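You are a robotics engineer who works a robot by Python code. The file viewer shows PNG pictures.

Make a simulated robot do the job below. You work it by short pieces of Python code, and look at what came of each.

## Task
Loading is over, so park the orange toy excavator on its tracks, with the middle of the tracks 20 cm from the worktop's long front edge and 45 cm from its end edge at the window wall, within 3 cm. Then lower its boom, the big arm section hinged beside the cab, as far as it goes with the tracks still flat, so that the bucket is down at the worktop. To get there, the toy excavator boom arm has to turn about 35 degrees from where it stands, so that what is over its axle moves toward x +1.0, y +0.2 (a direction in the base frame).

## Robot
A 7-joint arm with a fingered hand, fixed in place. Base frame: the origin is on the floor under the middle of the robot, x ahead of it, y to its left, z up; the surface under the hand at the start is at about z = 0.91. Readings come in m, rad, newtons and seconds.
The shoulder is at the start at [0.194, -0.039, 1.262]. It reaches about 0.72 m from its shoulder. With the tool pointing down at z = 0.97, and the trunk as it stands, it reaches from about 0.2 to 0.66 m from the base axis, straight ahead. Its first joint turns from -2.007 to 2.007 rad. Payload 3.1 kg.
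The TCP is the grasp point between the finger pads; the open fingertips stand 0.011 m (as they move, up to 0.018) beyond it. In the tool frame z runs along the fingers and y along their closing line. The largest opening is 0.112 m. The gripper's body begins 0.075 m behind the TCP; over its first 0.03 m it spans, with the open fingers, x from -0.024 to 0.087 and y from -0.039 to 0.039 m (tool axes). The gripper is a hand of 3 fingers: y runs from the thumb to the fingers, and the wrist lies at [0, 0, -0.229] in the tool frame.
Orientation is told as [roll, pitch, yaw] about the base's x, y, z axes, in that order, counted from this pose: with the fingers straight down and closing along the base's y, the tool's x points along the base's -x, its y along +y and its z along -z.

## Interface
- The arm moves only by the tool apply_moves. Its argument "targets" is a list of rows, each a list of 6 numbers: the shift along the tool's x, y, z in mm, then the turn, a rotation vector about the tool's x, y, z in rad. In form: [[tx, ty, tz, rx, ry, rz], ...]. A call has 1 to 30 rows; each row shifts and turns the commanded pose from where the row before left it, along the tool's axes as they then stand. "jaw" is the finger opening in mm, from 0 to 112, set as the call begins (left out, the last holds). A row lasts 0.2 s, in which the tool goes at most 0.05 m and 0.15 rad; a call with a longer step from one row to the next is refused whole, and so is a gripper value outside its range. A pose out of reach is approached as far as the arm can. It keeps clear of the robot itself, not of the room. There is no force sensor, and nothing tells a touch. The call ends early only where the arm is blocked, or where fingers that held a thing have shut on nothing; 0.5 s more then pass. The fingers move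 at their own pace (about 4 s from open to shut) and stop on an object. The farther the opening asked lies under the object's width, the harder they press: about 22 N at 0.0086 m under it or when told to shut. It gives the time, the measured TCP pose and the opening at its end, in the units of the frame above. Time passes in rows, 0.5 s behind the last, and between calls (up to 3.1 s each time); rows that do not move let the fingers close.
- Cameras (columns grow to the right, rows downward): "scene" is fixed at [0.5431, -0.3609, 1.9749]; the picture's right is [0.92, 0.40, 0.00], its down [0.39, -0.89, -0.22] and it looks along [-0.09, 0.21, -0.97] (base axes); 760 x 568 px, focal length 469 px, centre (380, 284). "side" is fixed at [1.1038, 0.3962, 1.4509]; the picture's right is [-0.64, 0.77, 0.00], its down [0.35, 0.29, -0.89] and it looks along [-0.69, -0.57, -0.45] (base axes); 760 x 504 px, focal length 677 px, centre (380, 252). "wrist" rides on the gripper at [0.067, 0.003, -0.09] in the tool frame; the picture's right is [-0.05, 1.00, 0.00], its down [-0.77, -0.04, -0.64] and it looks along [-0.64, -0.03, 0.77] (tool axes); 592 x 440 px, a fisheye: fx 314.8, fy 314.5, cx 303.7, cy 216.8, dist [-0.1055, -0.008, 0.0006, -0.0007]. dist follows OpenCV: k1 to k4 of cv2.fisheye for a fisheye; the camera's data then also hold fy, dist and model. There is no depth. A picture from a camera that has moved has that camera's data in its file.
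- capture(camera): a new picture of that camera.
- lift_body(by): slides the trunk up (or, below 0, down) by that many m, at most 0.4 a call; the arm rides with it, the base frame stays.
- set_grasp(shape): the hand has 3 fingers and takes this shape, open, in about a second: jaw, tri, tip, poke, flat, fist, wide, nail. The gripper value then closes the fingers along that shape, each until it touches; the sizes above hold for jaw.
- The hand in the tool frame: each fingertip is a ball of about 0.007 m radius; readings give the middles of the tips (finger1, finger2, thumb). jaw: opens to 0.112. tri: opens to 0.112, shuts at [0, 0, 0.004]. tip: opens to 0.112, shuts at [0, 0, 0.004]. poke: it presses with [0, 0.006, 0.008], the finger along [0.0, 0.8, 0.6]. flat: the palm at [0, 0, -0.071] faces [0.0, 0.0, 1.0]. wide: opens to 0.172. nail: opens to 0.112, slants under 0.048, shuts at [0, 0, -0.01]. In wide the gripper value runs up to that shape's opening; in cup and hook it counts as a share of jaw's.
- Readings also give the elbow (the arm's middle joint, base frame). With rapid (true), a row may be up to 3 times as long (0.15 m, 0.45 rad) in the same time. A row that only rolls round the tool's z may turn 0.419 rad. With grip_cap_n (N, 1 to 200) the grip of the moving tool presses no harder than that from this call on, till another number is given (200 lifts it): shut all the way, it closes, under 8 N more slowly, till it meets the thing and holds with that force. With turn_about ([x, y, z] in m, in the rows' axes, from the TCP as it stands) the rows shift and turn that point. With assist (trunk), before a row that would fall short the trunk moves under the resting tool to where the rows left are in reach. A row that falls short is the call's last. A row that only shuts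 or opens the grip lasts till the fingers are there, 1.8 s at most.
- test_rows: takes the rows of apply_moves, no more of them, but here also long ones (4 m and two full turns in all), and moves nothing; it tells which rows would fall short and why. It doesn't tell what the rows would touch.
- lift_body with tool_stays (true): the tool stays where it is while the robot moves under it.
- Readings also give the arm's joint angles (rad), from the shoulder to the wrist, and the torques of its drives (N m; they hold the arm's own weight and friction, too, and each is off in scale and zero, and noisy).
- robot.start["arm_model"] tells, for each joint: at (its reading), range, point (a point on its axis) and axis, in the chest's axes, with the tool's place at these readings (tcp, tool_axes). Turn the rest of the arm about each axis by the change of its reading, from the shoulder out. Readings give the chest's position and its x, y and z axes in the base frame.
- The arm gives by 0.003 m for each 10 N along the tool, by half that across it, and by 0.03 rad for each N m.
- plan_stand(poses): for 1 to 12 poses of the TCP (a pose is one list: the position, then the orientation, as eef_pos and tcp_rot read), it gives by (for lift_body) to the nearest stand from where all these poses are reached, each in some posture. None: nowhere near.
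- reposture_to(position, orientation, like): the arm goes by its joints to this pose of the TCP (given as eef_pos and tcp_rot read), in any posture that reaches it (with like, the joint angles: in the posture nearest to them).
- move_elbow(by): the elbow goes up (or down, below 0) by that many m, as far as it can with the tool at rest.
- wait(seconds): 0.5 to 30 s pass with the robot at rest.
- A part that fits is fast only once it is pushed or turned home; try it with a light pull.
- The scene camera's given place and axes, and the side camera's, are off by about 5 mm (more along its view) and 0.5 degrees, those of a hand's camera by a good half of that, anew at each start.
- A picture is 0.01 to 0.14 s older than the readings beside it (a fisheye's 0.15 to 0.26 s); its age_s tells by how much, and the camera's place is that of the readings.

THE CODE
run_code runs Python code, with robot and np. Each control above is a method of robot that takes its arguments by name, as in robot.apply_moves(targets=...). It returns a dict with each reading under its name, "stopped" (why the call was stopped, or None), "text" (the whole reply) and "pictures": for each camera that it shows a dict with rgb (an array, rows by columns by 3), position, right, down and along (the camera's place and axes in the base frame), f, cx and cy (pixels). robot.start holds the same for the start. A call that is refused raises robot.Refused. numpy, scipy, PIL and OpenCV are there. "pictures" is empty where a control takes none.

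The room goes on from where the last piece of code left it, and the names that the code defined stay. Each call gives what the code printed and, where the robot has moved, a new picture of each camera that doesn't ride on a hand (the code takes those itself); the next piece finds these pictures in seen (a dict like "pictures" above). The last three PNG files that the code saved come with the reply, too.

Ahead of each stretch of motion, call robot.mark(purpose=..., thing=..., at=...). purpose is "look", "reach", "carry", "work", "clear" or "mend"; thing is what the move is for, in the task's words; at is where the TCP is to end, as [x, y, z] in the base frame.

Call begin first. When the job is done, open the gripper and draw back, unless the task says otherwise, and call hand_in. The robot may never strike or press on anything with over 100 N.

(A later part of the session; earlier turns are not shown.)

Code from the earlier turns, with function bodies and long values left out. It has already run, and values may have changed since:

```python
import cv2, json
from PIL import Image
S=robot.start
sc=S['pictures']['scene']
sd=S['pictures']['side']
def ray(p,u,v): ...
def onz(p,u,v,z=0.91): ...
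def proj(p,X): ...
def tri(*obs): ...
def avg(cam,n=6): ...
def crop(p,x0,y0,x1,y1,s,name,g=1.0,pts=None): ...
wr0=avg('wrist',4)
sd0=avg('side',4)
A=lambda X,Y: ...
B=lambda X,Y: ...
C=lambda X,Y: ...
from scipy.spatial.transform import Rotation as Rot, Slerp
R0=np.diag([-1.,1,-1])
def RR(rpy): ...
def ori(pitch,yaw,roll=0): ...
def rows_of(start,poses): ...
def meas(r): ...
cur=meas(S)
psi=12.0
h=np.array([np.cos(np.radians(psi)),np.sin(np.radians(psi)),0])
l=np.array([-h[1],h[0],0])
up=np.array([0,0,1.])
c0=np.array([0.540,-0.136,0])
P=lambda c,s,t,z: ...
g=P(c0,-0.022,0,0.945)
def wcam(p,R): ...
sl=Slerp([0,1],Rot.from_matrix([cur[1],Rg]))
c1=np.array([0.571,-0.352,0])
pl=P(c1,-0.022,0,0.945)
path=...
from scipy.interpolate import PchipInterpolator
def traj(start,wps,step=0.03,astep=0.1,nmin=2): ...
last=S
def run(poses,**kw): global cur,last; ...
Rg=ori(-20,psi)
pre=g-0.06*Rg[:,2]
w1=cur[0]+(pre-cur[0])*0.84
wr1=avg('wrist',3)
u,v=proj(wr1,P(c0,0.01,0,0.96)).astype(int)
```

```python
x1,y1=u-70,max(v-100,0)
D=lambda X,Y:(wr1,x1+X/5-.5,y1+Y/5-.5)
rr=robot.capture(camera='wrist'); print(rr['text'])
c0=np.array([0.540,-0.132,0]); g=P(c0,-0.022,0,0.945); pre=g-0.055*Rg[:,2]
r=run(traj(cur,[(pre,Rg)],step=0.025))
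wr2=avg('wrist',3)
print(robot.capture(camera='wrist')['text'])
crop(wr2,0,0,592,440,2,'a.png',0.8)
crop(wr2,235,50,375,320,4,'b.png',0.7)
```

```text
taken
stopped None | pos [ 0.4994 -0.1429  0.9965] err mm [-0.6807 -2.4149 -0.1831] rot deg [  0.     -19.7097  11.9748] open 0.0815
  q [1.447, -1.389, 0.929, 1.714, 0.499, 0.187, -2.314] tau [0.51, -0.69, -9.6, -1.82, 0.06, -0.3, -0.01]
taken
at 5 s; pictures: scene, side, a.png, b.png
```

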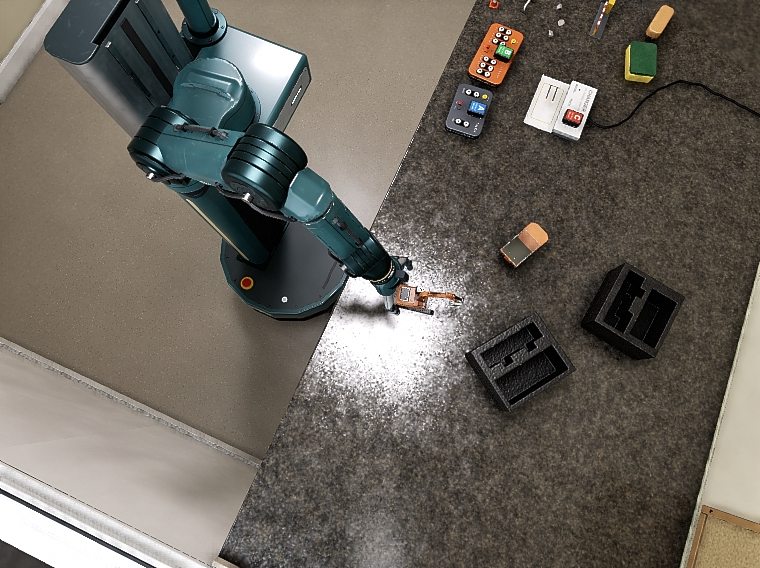

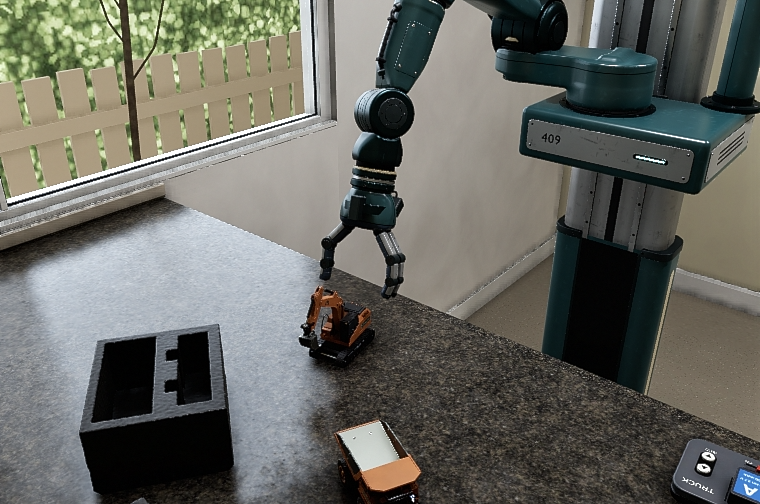

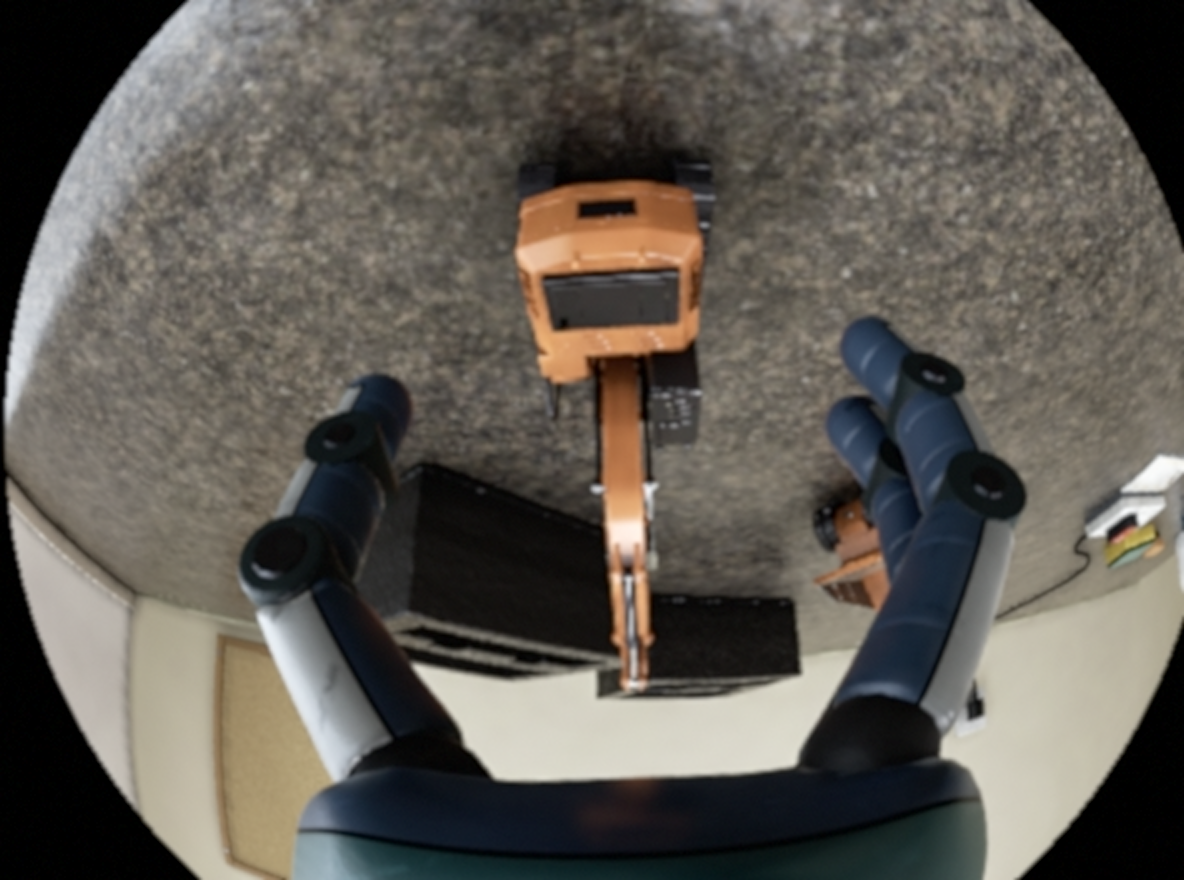

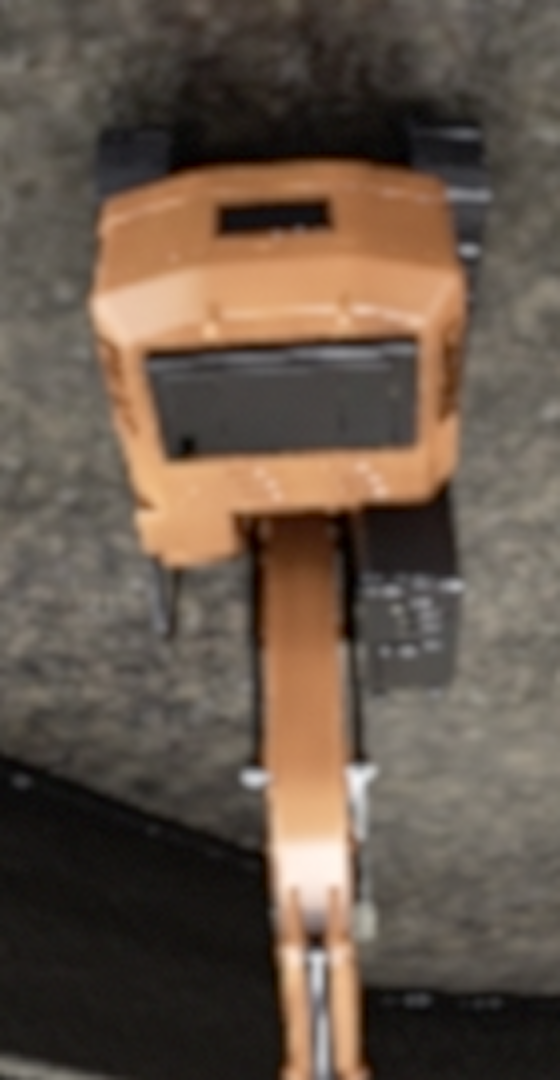

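```python
E=lambda X,Y:(wr2,235+X/4-.5,50+Y/4-.5)
loc=lambda X,c:np.array([(X-c)@h,(X-c)@l,X[2]])
F=dict(hoodRL=[D(397,208),E(419,338)],hoodFL=[D(432,320),E(417,445)],hoodRR=[D(166,251),E(143,352)],hoodFR=[D(208,356),E(167,461)],
 slotL=[D(336,97),E(329,200)],slotR=[D(233,136),E(217,235)],pinR=[D(285,666),E(243,777)],pinL=[D(402,662),E(377,771)],brL=[D(367,776),E(333,885)],brR=[D(332,778),E(295,885)],
 shoulderL=[D(442,143),E(458,268)],shoulderR=[D(127,205),E(93,297)],botL=[D(460,62),E(442,177)],trackL=[D(525,18),E(482,125)],cabFL=[D(527,592),E(455,683)],
 sticktop=[(wr1,239,297),(wr2,316,343.5)])
for n,o in F.items():
    X,e=tri(*o); print(n,X,loc(X,c0),e)
m=meas(last)
print(last['fingertips'],[2*(proj(wr2,m[0]+m[1]@t)+.5) for t in np.array(last['fingertips'])])
print('cam',wr2['position'],wcam(*m)['position'])
print('side tips',[proj(sd,m[0]+m[1]@t) for t in np.array(last['fingertips'])],'scene',[proj(sc,m[0]+m[1]@t) for t in np.array(last['fingertips'])])
tips=[m[0]+m[1]@t for t in np.array(last['fingertips'])]
crop(seen['side'],300,230,420,380,7,'a.png',0.6,pts=tips)
crop(seen['scene'],370,245,470,325,9,'b.png',0.8,pts=tips)
crop(wr2,150,130,500,270,3,'c.png',0.6,pts=tips)
```

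```text
hoodRL [ 0.4974 -0.1263  0.9592] [-0.0405  0.0145  0.9592] [array([ 0.4, -1. ]), array([-0.5,  1.3])]
hoodFL [ 0.5146 -0.1221  0.9595] [-0.0228  0.0149  0.9595] [array([ 0.4, -0.9]), array([-0.5,  1.1])]
hoodRR [ 0.5054 -0.1557  0.9578] [-0.0388 -0.016   0.9578] [array([ 0.4, -0.8]), array([-0.5,  1.1])]
hoodFR [ 0.5212 -0.1513  0.9601] [-0.0224 -0.015   0.9601] [array([ 0.3, -0.6]), array([-0.4,  0.8])]
slotL [ 0.4923 -0.1365  0.9426] [-0.0476  0.0055  0.9426] [array([ 0.3, -1. ]), array([-0.5,  1.3])]
slotR [ 0.4953 -0.1488  0.9474] [-0.0472 -0.0072  0.9474] [array([ 0.2, -0.5]), array([-0.3,  0.7])]
pinR [ 0.5476 -0.1384  0.9885] [ 0.0061 -0.0079  0.9885] [array([ 0.5, -0.8]), array([-0.6,  1.1])]
pinL [ 0.5428 -0.1226  0.9897] [0.0046 0.0086 0.9897] [array([ 1. , -1.9]), array([-1.3,  2.3])]
brL [ 0.5518 -0.1265  1.0012] [0.0127 0.0029 1.0012] [array([ 0.7, -1.1]), array([-0.9,  1.4])]
brR [ 0.5533 -0.1311  1.0008] [ 0.0132 -0.0019  1.0008] [array([ 0.7, -1.1]), array([-0.9,  1.4])]
shoulderL [ 0.493  -0.1221  0.9514] [-0.0439  0.0195  0.9514] [array([ 0.4, -1.3]), array([-0.6,  1.6])]
shoulderR [ 0.5017 -0.1619  0.9531] [-0.0437 -0.0213  0.9531] [array([ 0.3, -0.6]), array([-0.4,  0.9])]
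botL [ 0.4919 -0.1221  0.9346] [-0.045   0.0196  0.9346] [array([ 0.2, -0.8]), array([-0.3,  1. ])]
trackL [ 0.4919 -0.1151  0.9211] [-0.0436  0.0265  0.9211] [array([ 0.3, -1.4]), array([-0.5,  1.8])]
cabFL [ 0.5511 -0.1083  0.9711] [0.0157 0.0209 0.9711] [array([ 0.9, -1.8]), array([-1.1,  2.1])]
sticktop [ 0.5902 -0.1202  1.0339] [0.0516 0.0011 1.0339] [array([ 0.5, -0.6]), array([-0.5,  0.7])]
[[0.0106, 0.0487, 0.0042], [-0.0107, 0.049, 0.0046], [0.0001, -0.0497, 0.0029]] [array([861.9796, 347.4279]), array([844.0345, 434.0224]), array([354.8315, 415.1455])]
cam [ 0.4059 -0.1586  1.0573] [ 0.4063 -0.1603  1.0575]
side tips [array([392.2082, 290.9423]), array([385.6199, 293.343 ]), array([326.4159, 274.6181])] scene [array([402.1522, 265.9953]), array([411.5057, 266.8441]), array([397.8368, 310.2441])]
at 5 s; pictures: a.png, b.png, c.png
```

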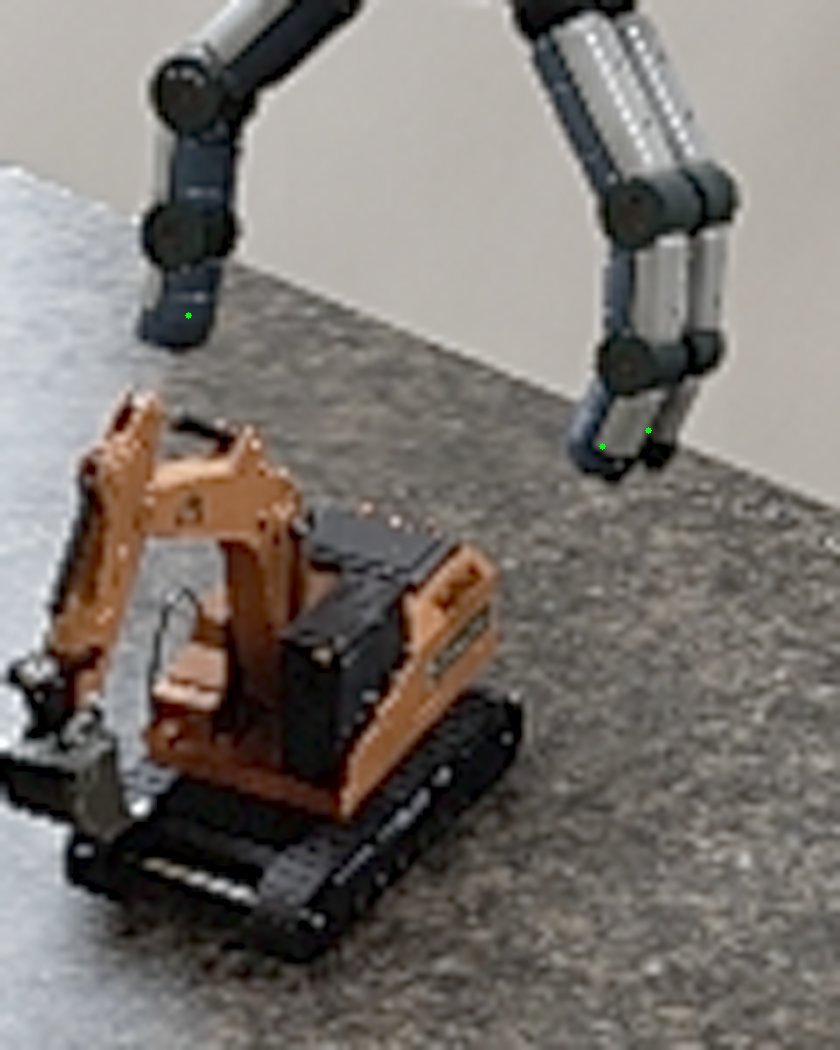

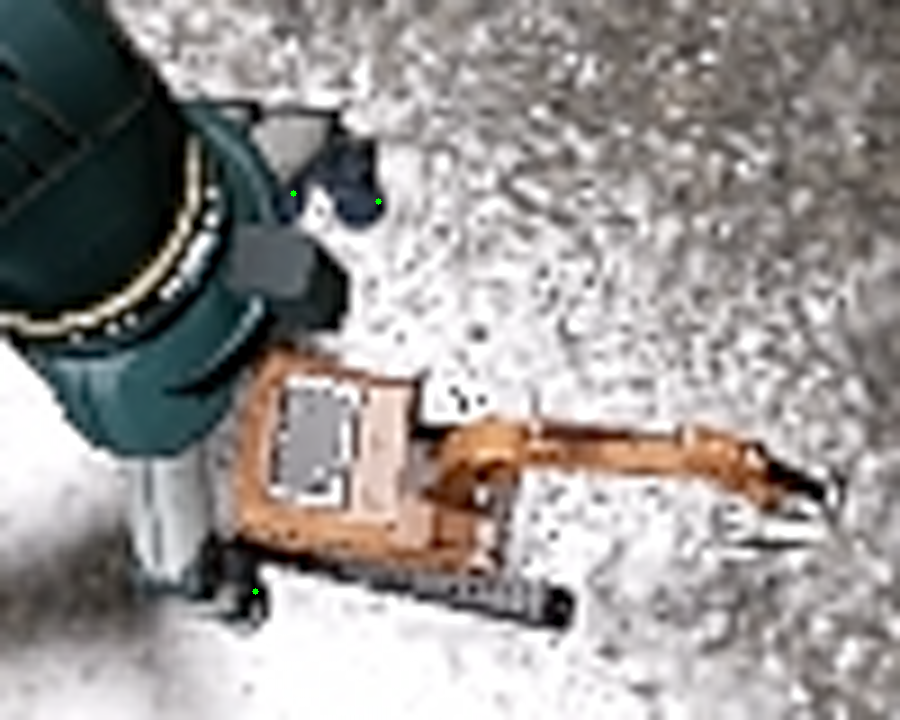

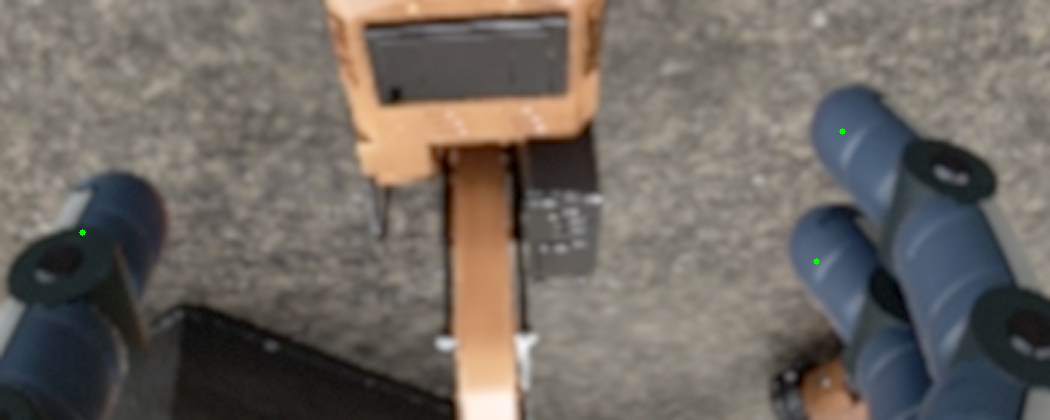

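```python
c0=np.array([0.541,-0.135,0]); g=P(c0,-0.024,0,0.9455)
robot.mark(purpose='reach',thing='orange toy excavator',at=[float(x) for x in g])
r=run(traj(cur,[(g,Rg)],step=0.015),jaw=64)
r=run([cur],jaw=30,grip_cap_n=10)
print(r['text'])
wr3=avg('wrist',2)
crop(wr3,0,0,592,440,2,'a.png',0.8)
crop(avg('side',2),290,260,410,380,7,'b.png',0.6)
```

```text
stopped None | pos [ 0.5189 -0.1398  0.9448] err mm [ 1.3755  0.1899 -0.7   ] rot deg [  0.     -19.7097  11.9748] open 0.0627
  q [1.424, -1.379, 1.148, 1.52, 0.553, 0.162, -2.36] tau [0.66, -0.91, -10.2, -1.7, 0.1, -0.35, 0.02]
stopped None | pos [ 0.5187 -0.1398  0.9447] err mm [ 1.1755  0.1899 -0.8   ] rot deg [  0.     -19.7097  11.9748] open 0.0396
  q [1.426, -1.381, 1.148, 1.52, 0.555, 0.162, -2.36] tau [0.22, -0.52, -10.08, -2.27, 0.07, -0.3, 0.01]
t: 7.4
eef_pos: [0.5187, -0.1398, 0.9447]
tcp_rot: [0.0, -0.344, 0.209]
opening: 0.0396
shape: jaw
fingertips: [[0.0101, 0.0251, 0.0038], [-0.0102, 0.0245, 0.0042], [-0.0001, -0.0264, 0.0035]]
joint angles: [1.426, -1.381, 1.148, 1.52, 0.555, 0.162, -2.36]
joint torques: [0.22, -0.52, -10.08, -2.27, 0.07, -0.3, 0.01]
elbow: [0.306, -0.151, 1.3486]
joints allow a turn about the tool's z of: [6.283, -0.873]
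trunk travel left (down, up): [-0.859, 0.131]
chest position: [0.002, -0.0011, 1.2814]
chest axes: [[1.0, 0.0, -0.0011], [0.0, 1.0, 0.0005], [0.0011, -0.0005, 1.0]]
at 7 s; pictures: scene, side, a.png, b.png
```

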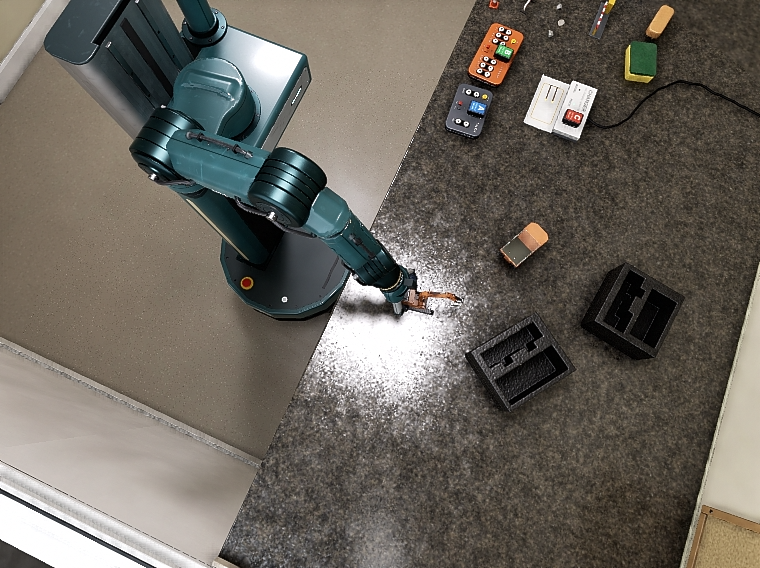

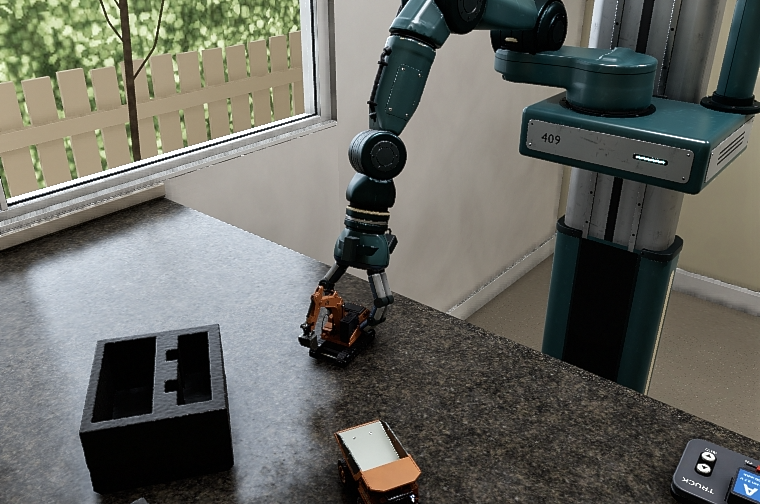

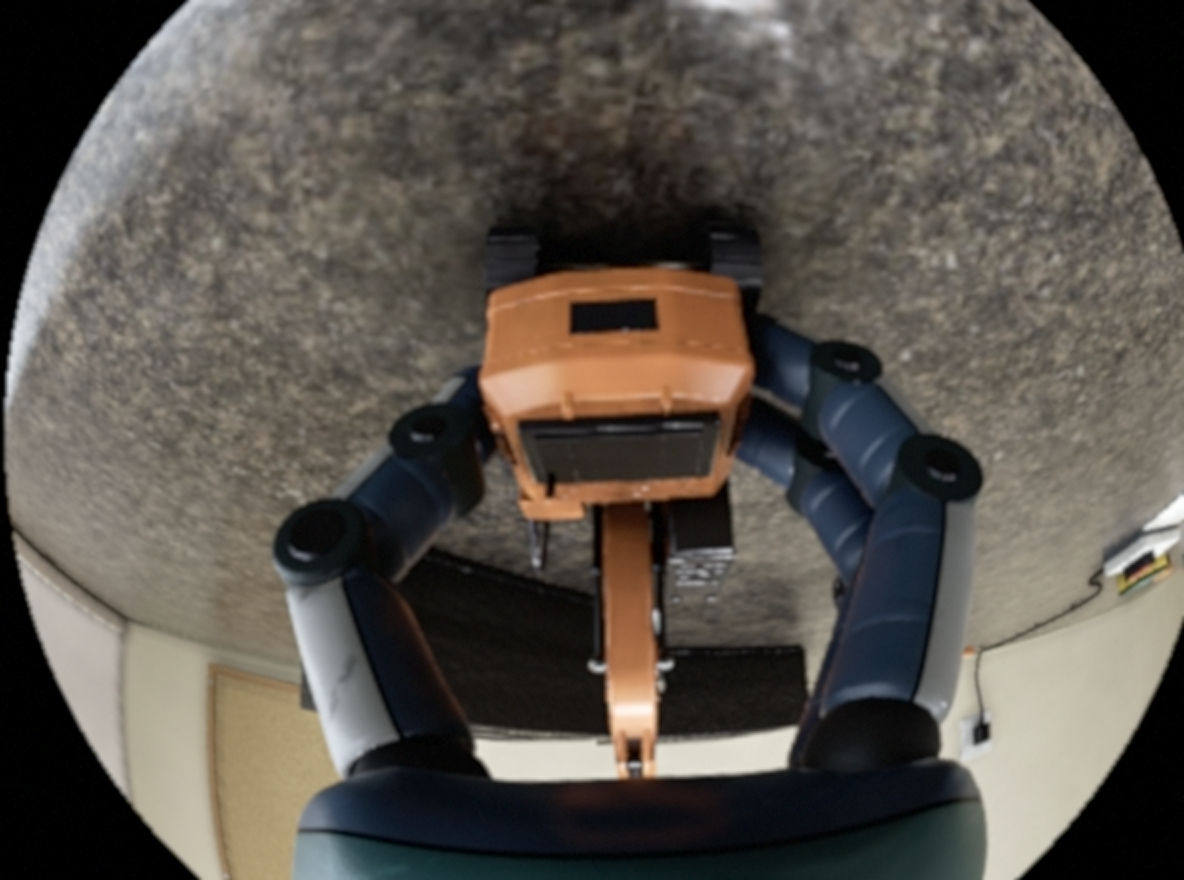

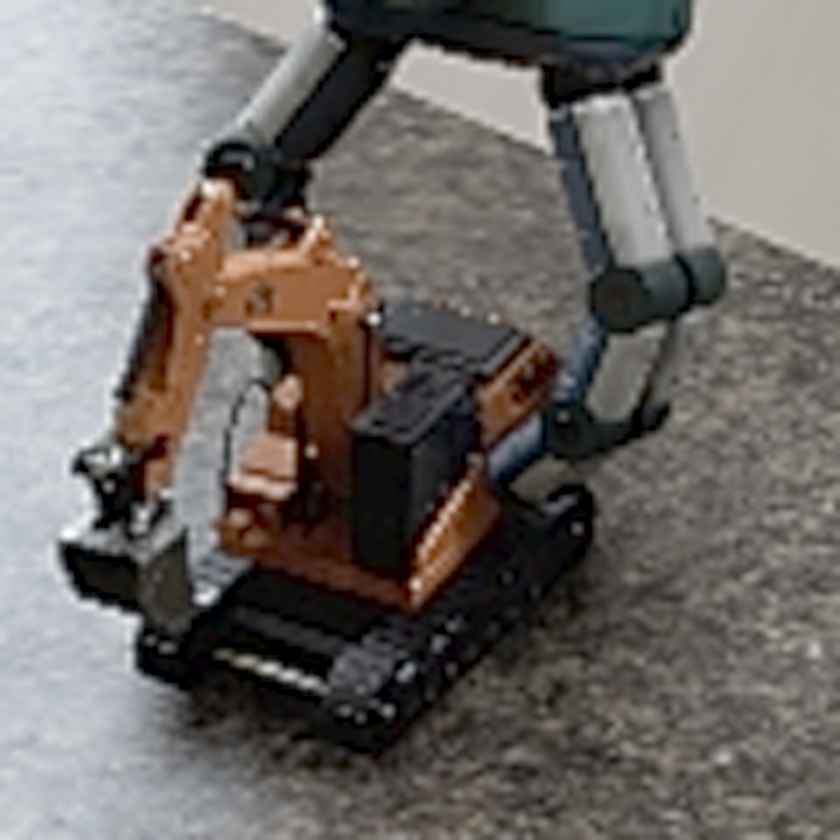

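```python
pl=g+(c1-c0)
robot.mark(purpose='carry',thing='orange toy excavator',at=[float(x) for x in pl])
d=pl-g
T=traj(cur,[(g+0.02*up,Rg),(g+0.2*d+0.035*up,Rg),(g+0.8*d+0.035*up,Rg),(pl+0.008*up,Rg)],step=0.022)
print(robot.test_rows(targets=rows_of(cur,T))['text'])
r=run(T)
wr4=avg('wrist',2)
crop(wr4,0,0,592,440,2,'a.png',0.8)
sdn=avg('side',2); u,v=proj(sd,P(c1,0.02,0,0.96)).astype(int)
crop(sdn,u-55,v-55,u+55,v+50,8,'b.png',0.6)
a=cv2.cvtColor(wr3['rgb'][125:250,245:375],cv2.COLOR_RGB2GRAY).astype(np.float32);b=cv2.cvtColor(wr4['rgb'][125:250,245:375],cv2.COLOR_RGB2GRAY).astype(np.float32)
print(cv2.phaseCorrelate(a,b))
```

```text
every row is in reach
fingertips at the last pose, as now bent (base frame): [[0.534, -0.335, 0.946], [0.553, -0.331, 0.953], [0.554, -0.384, 0.95]]
stopped None | pos [ 0.547  -0.3572  0.9514] err mm [-0.5245 -0.2101 -2.1   ] rot deg [ -0.1146 -19.9962  12.1467] open 0.0392
  q [1.232, -0.648, 1.408, 0.853, 0.405, 0.667, -2.66] tau [-0.21, -0.43, -11.72, -3.31, 0.26, -0.36, -0.03]
((0.4094870356822753, 0.9884087549228795), 0.39020015190972224)
at 11 s; pictures: scene, side, a.png, b.png
```

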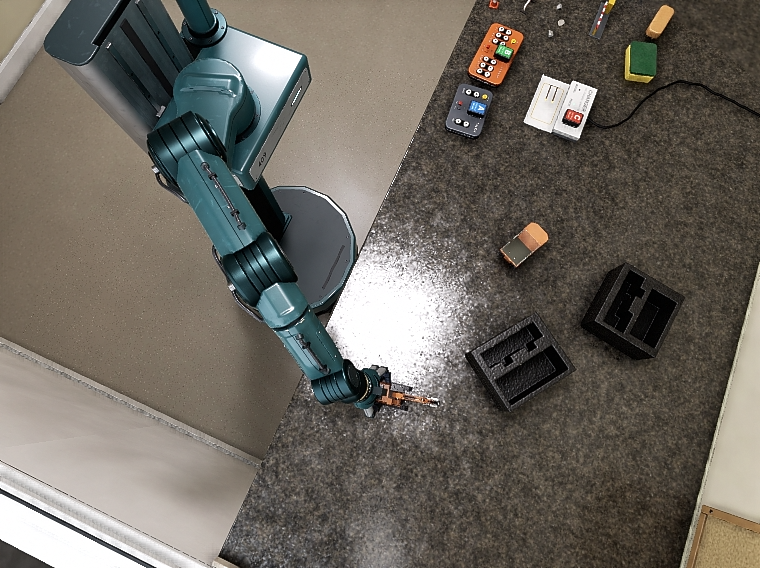

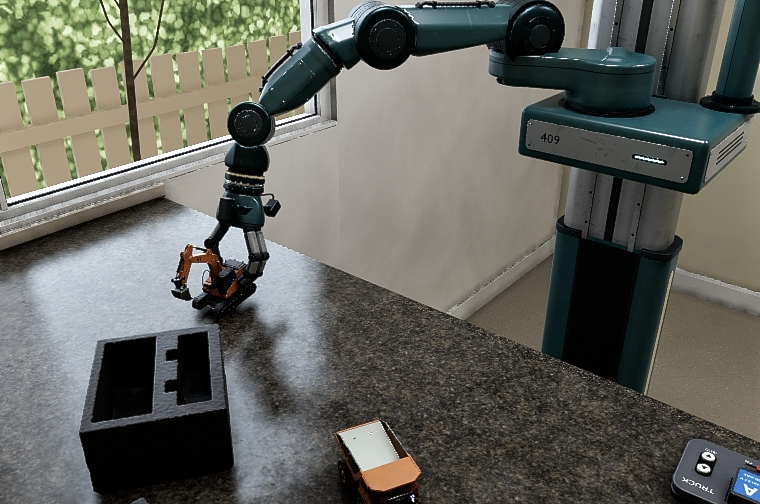

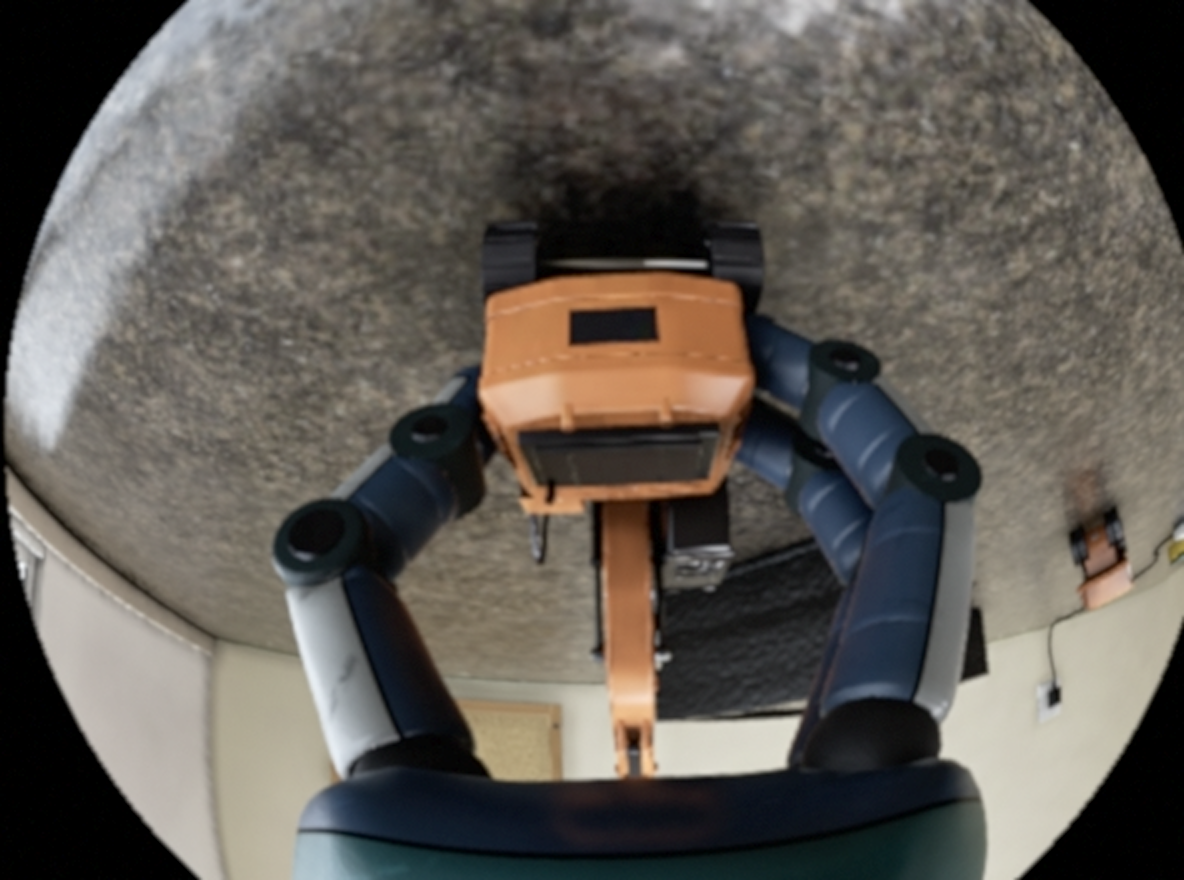

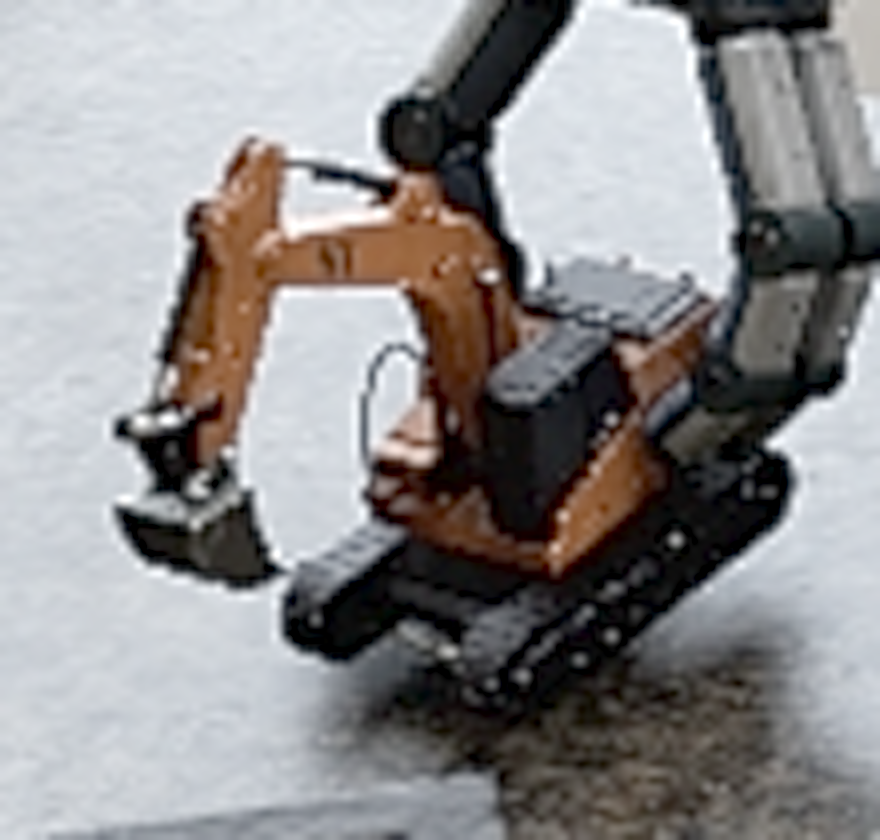

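```python
r=run(traj(cur,[(pl+0.0005*up,Rg)],step=0.003))
wr5=avg('wrist',2)
crop(wr5,200,90,420,400,3,'a.png',0.8)
sdn=avg('side',2); us,vs=proj(sd,P(c1,0.02,0,0.96)).astype(int)
crop(sdn,us-55,vs-55,us+55,vs+50,8,'b.png',0.6)
crop(wr3,200,90,420,400,3,'c.png',0.8)
```

```text
stopped None | pos [ 0.5474 -0.357   0.9453] err mm [-0.1245 -0.0101 -0.7   ] rot deg [  0.     -19.9962  12.1467] open 0.0392
  q [1.208, -0.616, 1.438, 0.82, 0.403, 0.674, -2.663] tau [0.02, -0.27, -11.43, -3.05, 0.23, -0.29, -0.01]
at 12 s; pictures: scene, side, a.png, b.png, c.png
```

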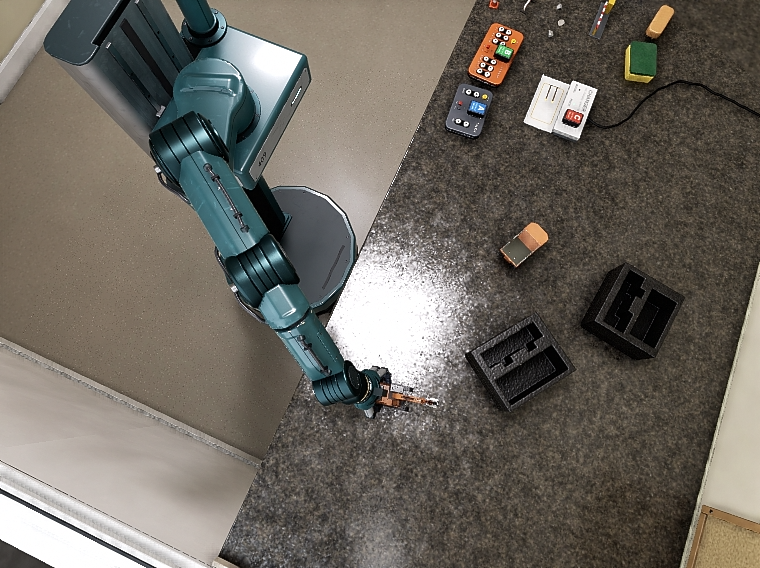

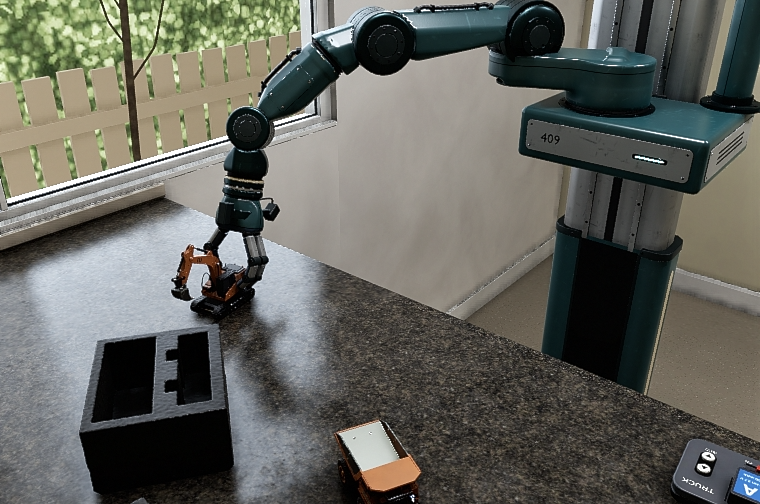

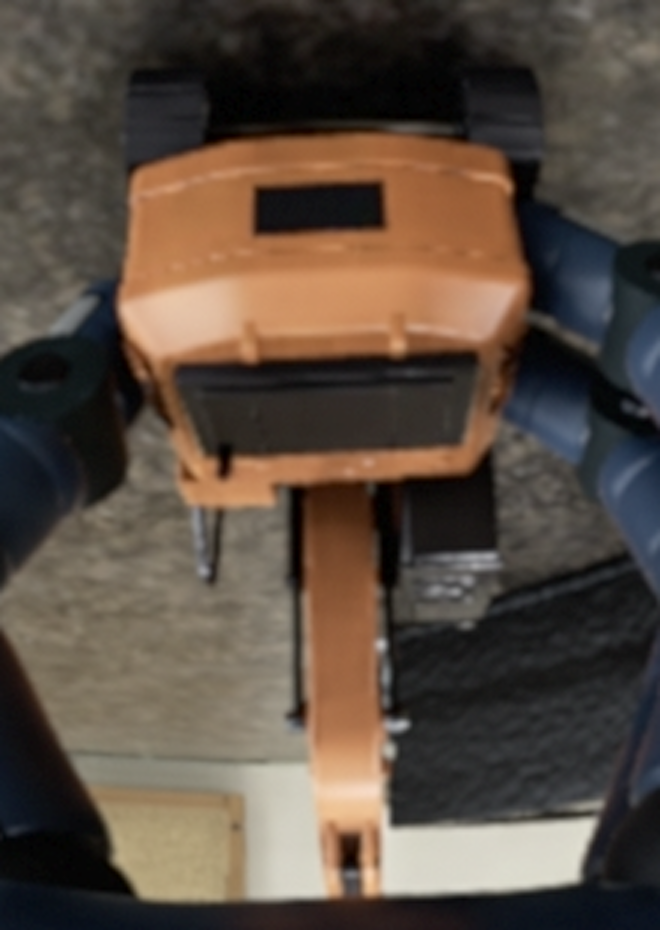

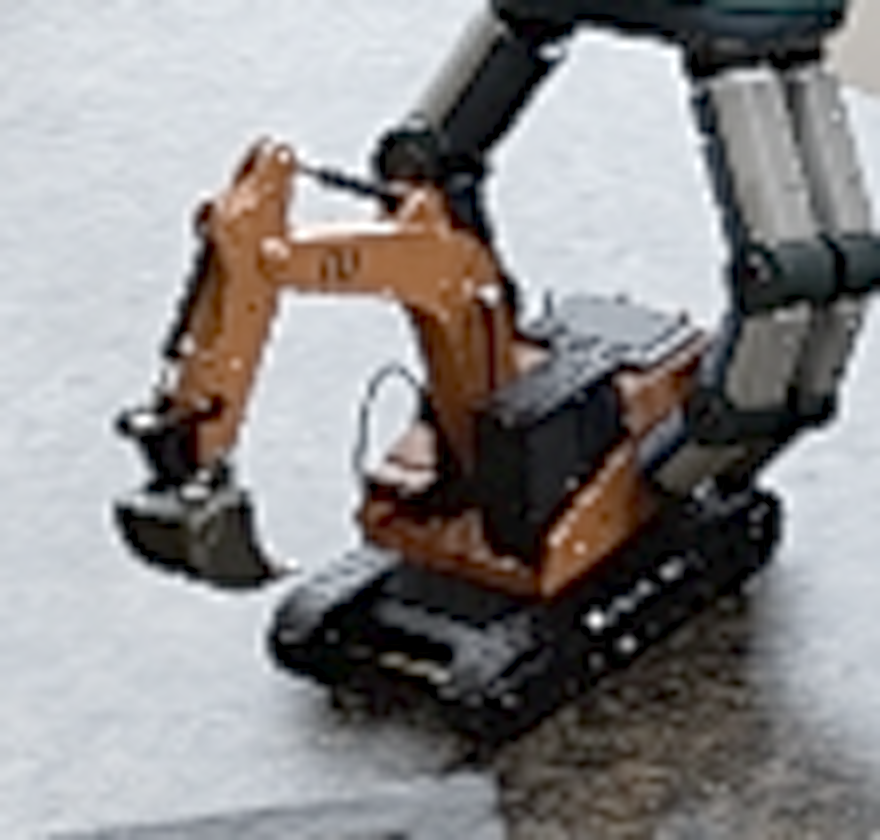

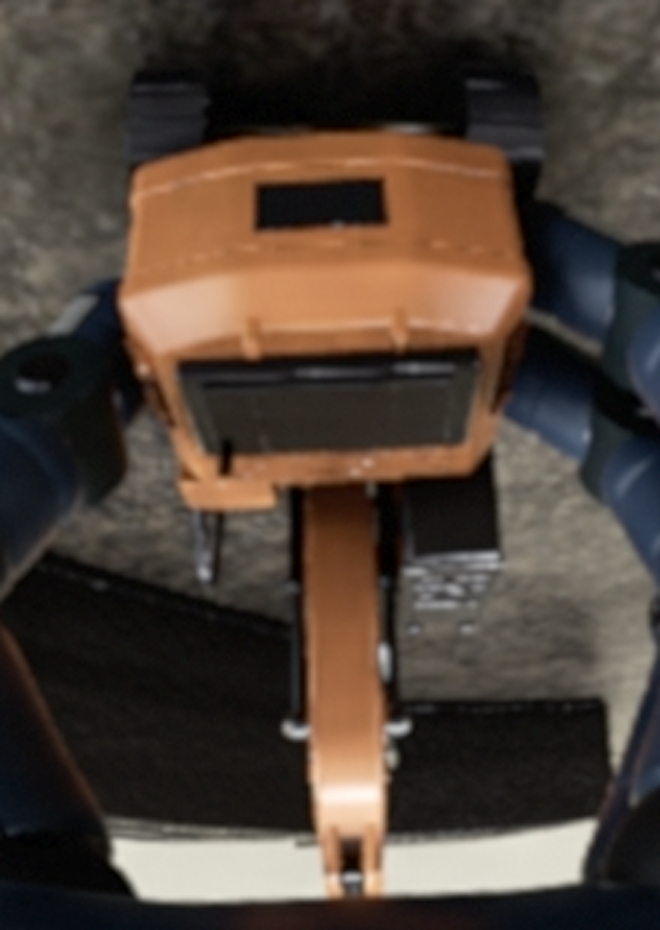

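```python
c2=c1+np.array([-0.0013,0,0])
mid=P(c2,-0.022,0,0.998); Rm=ori(-40,psi)
robot.mark(purpose='clear',thing='orange toy excavator',at=[float(x) for x in pl])
r=run([cur],jaw=58)
robot.mark(purpose='reach',thing='toy excavator boom',at=[float(x) for x in P(c2,0.012,0,0.994)])
T=traj(cur,[(pl+0.02*up,ori(-24,psi)),(mid,Rm)],step=0.02,astep=0.08)
r=run(T)
sd1=avg('side',4); sc1=avg('scene',4); wr6=avg('wrist',3)
crop(sd1,us-55,vs-55,us+55,vs+50,9,'a.png',0.6)
uc,vc=proj(sc,P(c1,0.03,0,0.96)).astype(int)
crop(sc1,uc-50,vc-35,uc+50,vc+35,10,'b.png',0.8)
crop(wr6,0,0,592,440,2,'c.png',0.8)
print(us,vs,uc,vc)
```

```text
stopped None | pos [ 0.5472 -0.3575  0.9453] err mm [-0.3245 -0.5101 -0.7   ] rot deg [  0.     -19.9962  12.0321] open 0.0569
  q [1.208, -0.616, 1.44, 0.82, 0.405, 0.674, -2.665] tau [0.11, -0.46, -11.1, -2.76, 0.16, -0.21, 0.01]
stopped None | pos [ 0.549  -0.3575  0.9968] err mm [ 0.8192 -0.9259 -1.2   ] rot deg [ -0.1146 -39.9352  12.2613] open 0.0572
  q [1.74, -1.147, 1.454, 0.726, 0.892, 0.637, -3.03] tau [-0.36, -0.11, -11.16, -3.31, 0.39, -0.1, -0.02]
212 282 407 396
at 15 s; pictures: scene, side, a.png, b.png, c.png
```

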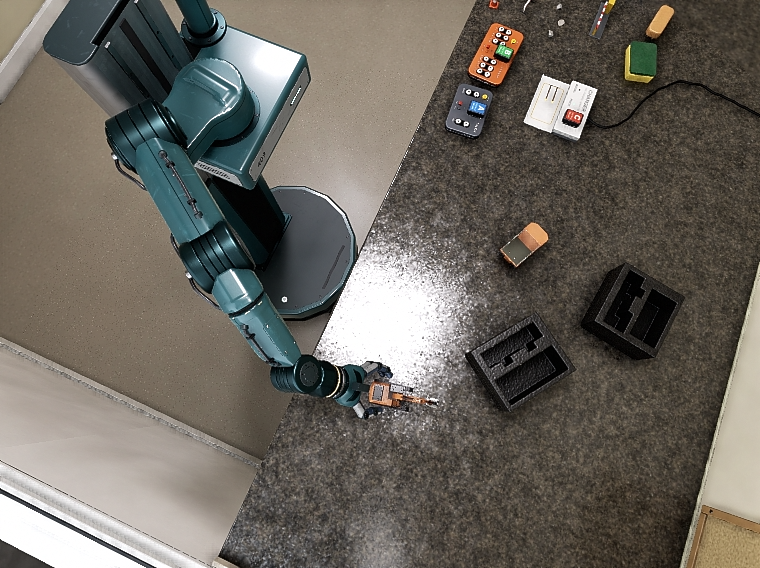

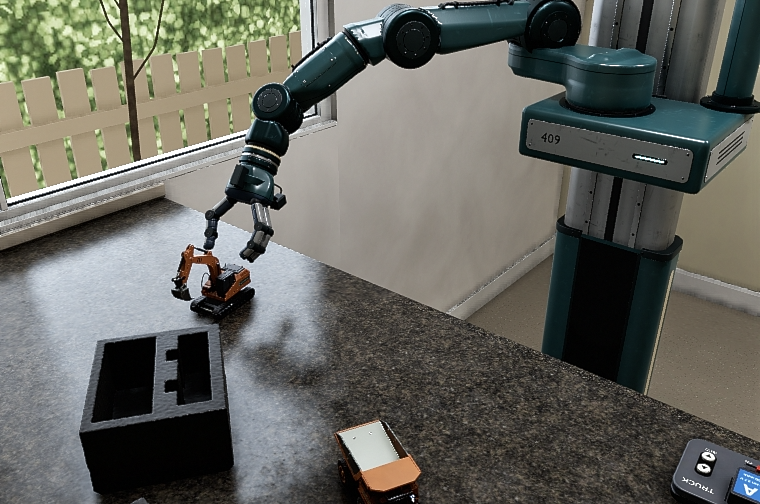

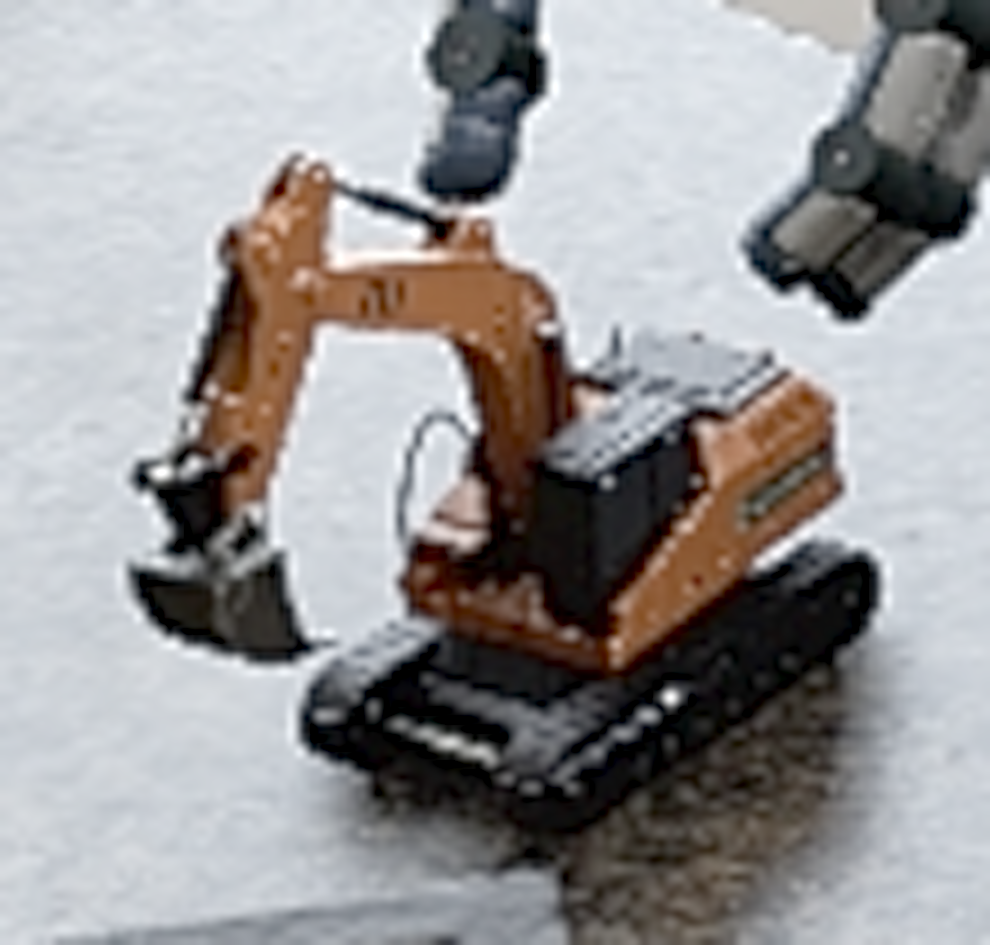

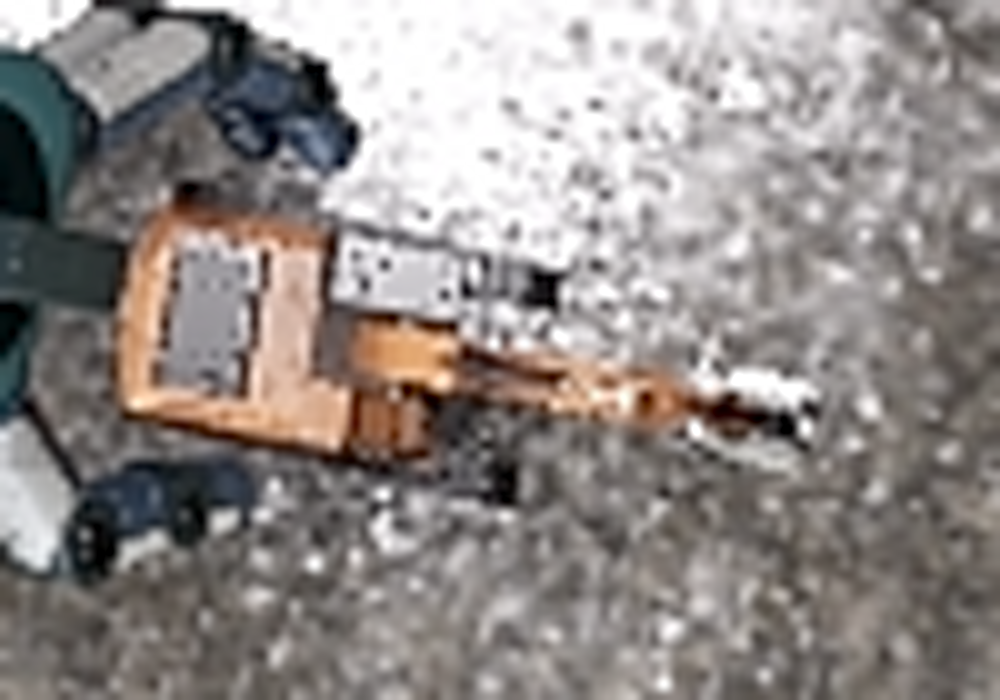

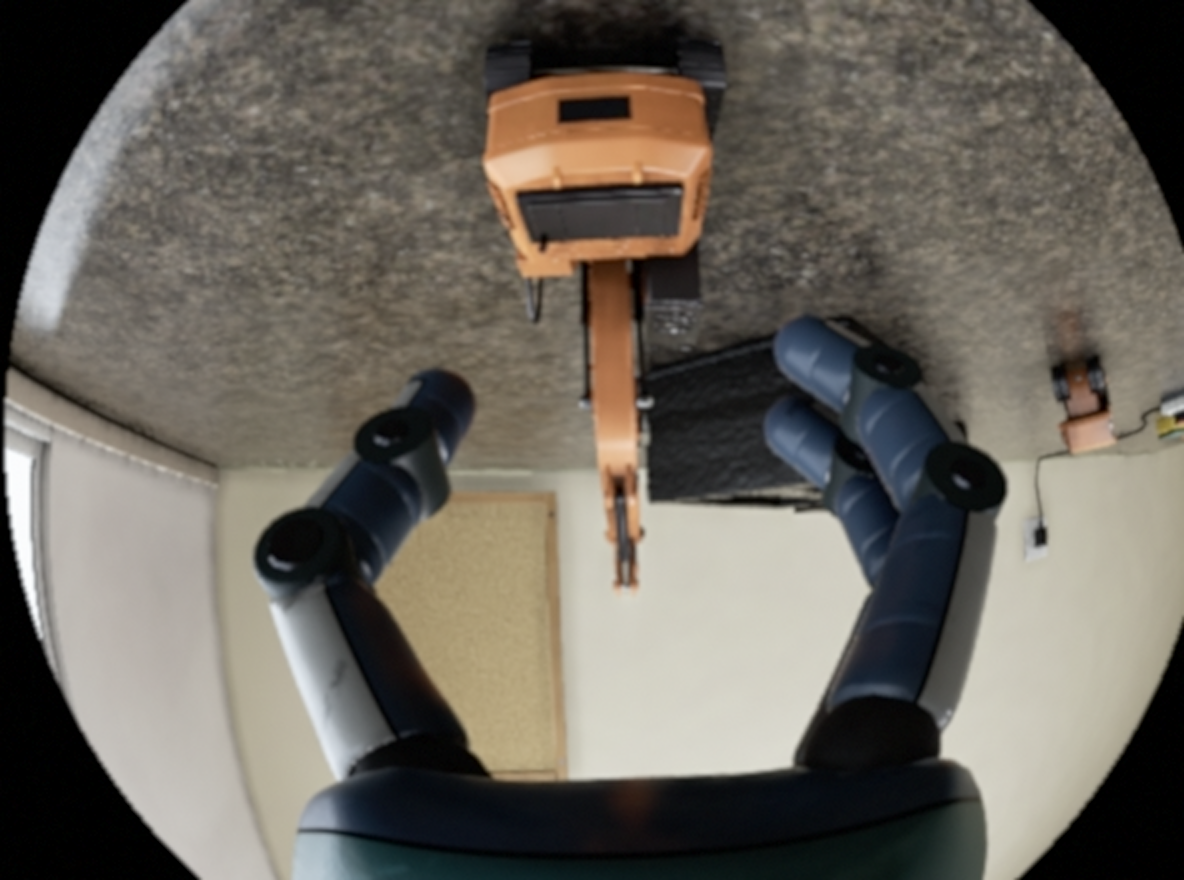

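```python
G=lambda X,Y:(sd,us-55+X/9,vs-55+Y/9)
H=lambda X,Y:(sc,uc-50+X/10,vc-35+Y/10)
m=meas(last); tips=[m[0]+m[1]@t for t in np.array(last['fingertips'])]
print('tips local',[loc(t,c2) for t in tips])
print('side',[(proj(sd,t)-[us-55,vs-55])*9 for t in tips]); print('scene',[(proj(sc,t)-[uc-50,vc-35])*10 for t in tips])
W=lambda p,X,Y:(p,X/2-.5,Y/2-.5)
for n,o in dict(sticktop=[G(305,172),H(620,392)],bracket=[G(470,230),H(463,362)],hoodRL=[G(785,375),H(185,243)],link=[G(170,470),H(790,425)],thumb=[G(462,168),H(222,490)],f2=[G(778,252),H(322,140)]).items():
    X,e=tri(*o); print(n,loc(X,c2),e)
def rect(p,t,name,c,off=(0,0),pts=(),g=0.6):
    s0,s1,z0,z1,k=-0.06,0.14,0.89,1.05,5000
    ss,zz=np.meshgrid(s0+np.arange(int((s1-s0)*k))/k,z1-np.arange(int((z1-z0)*k))/k)
    X=c+ss[...,None]*h+t*l+zz[...,None]*up-p['position']
    z=X@p['along']; U=p['cx']+p['f']*(X@p['right'])/z-.5+off[0]; V=p['cy']+p['f']*(X@p['down'])/z-.5+off[1]
    im=cv2.remap(p['rgb'],U.astype(np.float32),V.astype(np.float32),cv2.INTER_CUBIC)
    im=(255*(im/255.)**g).astype(np.uint8); ov=im.copy()
    for s in np.arange(-0.06,0.14,0.01):
        x=int(round((s-s0)*k)); cv2.line(ov,(x,0),(x,999),(0,200,255),1); cv2.putText(ov,'%d'%round(s*1000),(x+2,12),0,0.4,(0,0,255))
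    for z in np.arange(0.89,1.05,0.01):
        y=int(round((z1-z)*k)); cv2.line(ov,(0,y),(1999,y),(0,200,255),1); cv2.putText(ov,'%d'%round(z*1000),(2,y-2),0,0.4,(0,0,255))
    im=cv2.addWeighted(im,.5,ov,.5,0)
    for s,z in pts: cv2.circle(im,(int((s-s0)*k),int((z1-z)*k)),4,(0,255,0),-1)
    Image.fromarray(im).save(name)
rect(sd1,0.004,'a.png',c2,off=(-1,1))
rect(sd0,0.004,'b.png',c0,off=(-1,1))
rect(sd1,0.027,'c.png',c2,off=(-1,1),g=0.45)
```

```text
tips local [array([-0.0264,  0.0348,  0.9869]), array([-0.0115,  0.0354,  1.    ]), array([-0.0193, -0.0377,  0.9942])]
side [array([837.8924, 278.1533]), array([777.2358, 244.4965]), array([461.9441, 165.5945])]
scene [array([273.3886, 125.5743]), array([346.2641, 135.1846]), array([237.5027, 489.0522])]
sticktop [ 0.0502 -0.0038  1.0313] [array([0.3, 0. ]), array([0.1, 0.2])]
bracket [ 0.0191 -0.0032  1.0073] [array([-0.9,  0.1]), array([-0.3, -0.6])]
hoodRL [-0.0404  0.0087  0.9554] [array([-0.4,  0.1]), array([-0.2, -0.3])]
link [ 0.0876 -0.0032  0.9972] [array([0.2, 0. ]), array([0. , 0.1])]
thumb [-0.0218 -0.0391  0.9923] [array([ 0.5, -0. ]), array([0.2, 0.3])]
f2 [-0.0156  0.033   0.9963] [array([ 0.6, -0. ]), array([0.2, 0.3])]
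at 15 s; pictures: a.png, b.png, c.png
```

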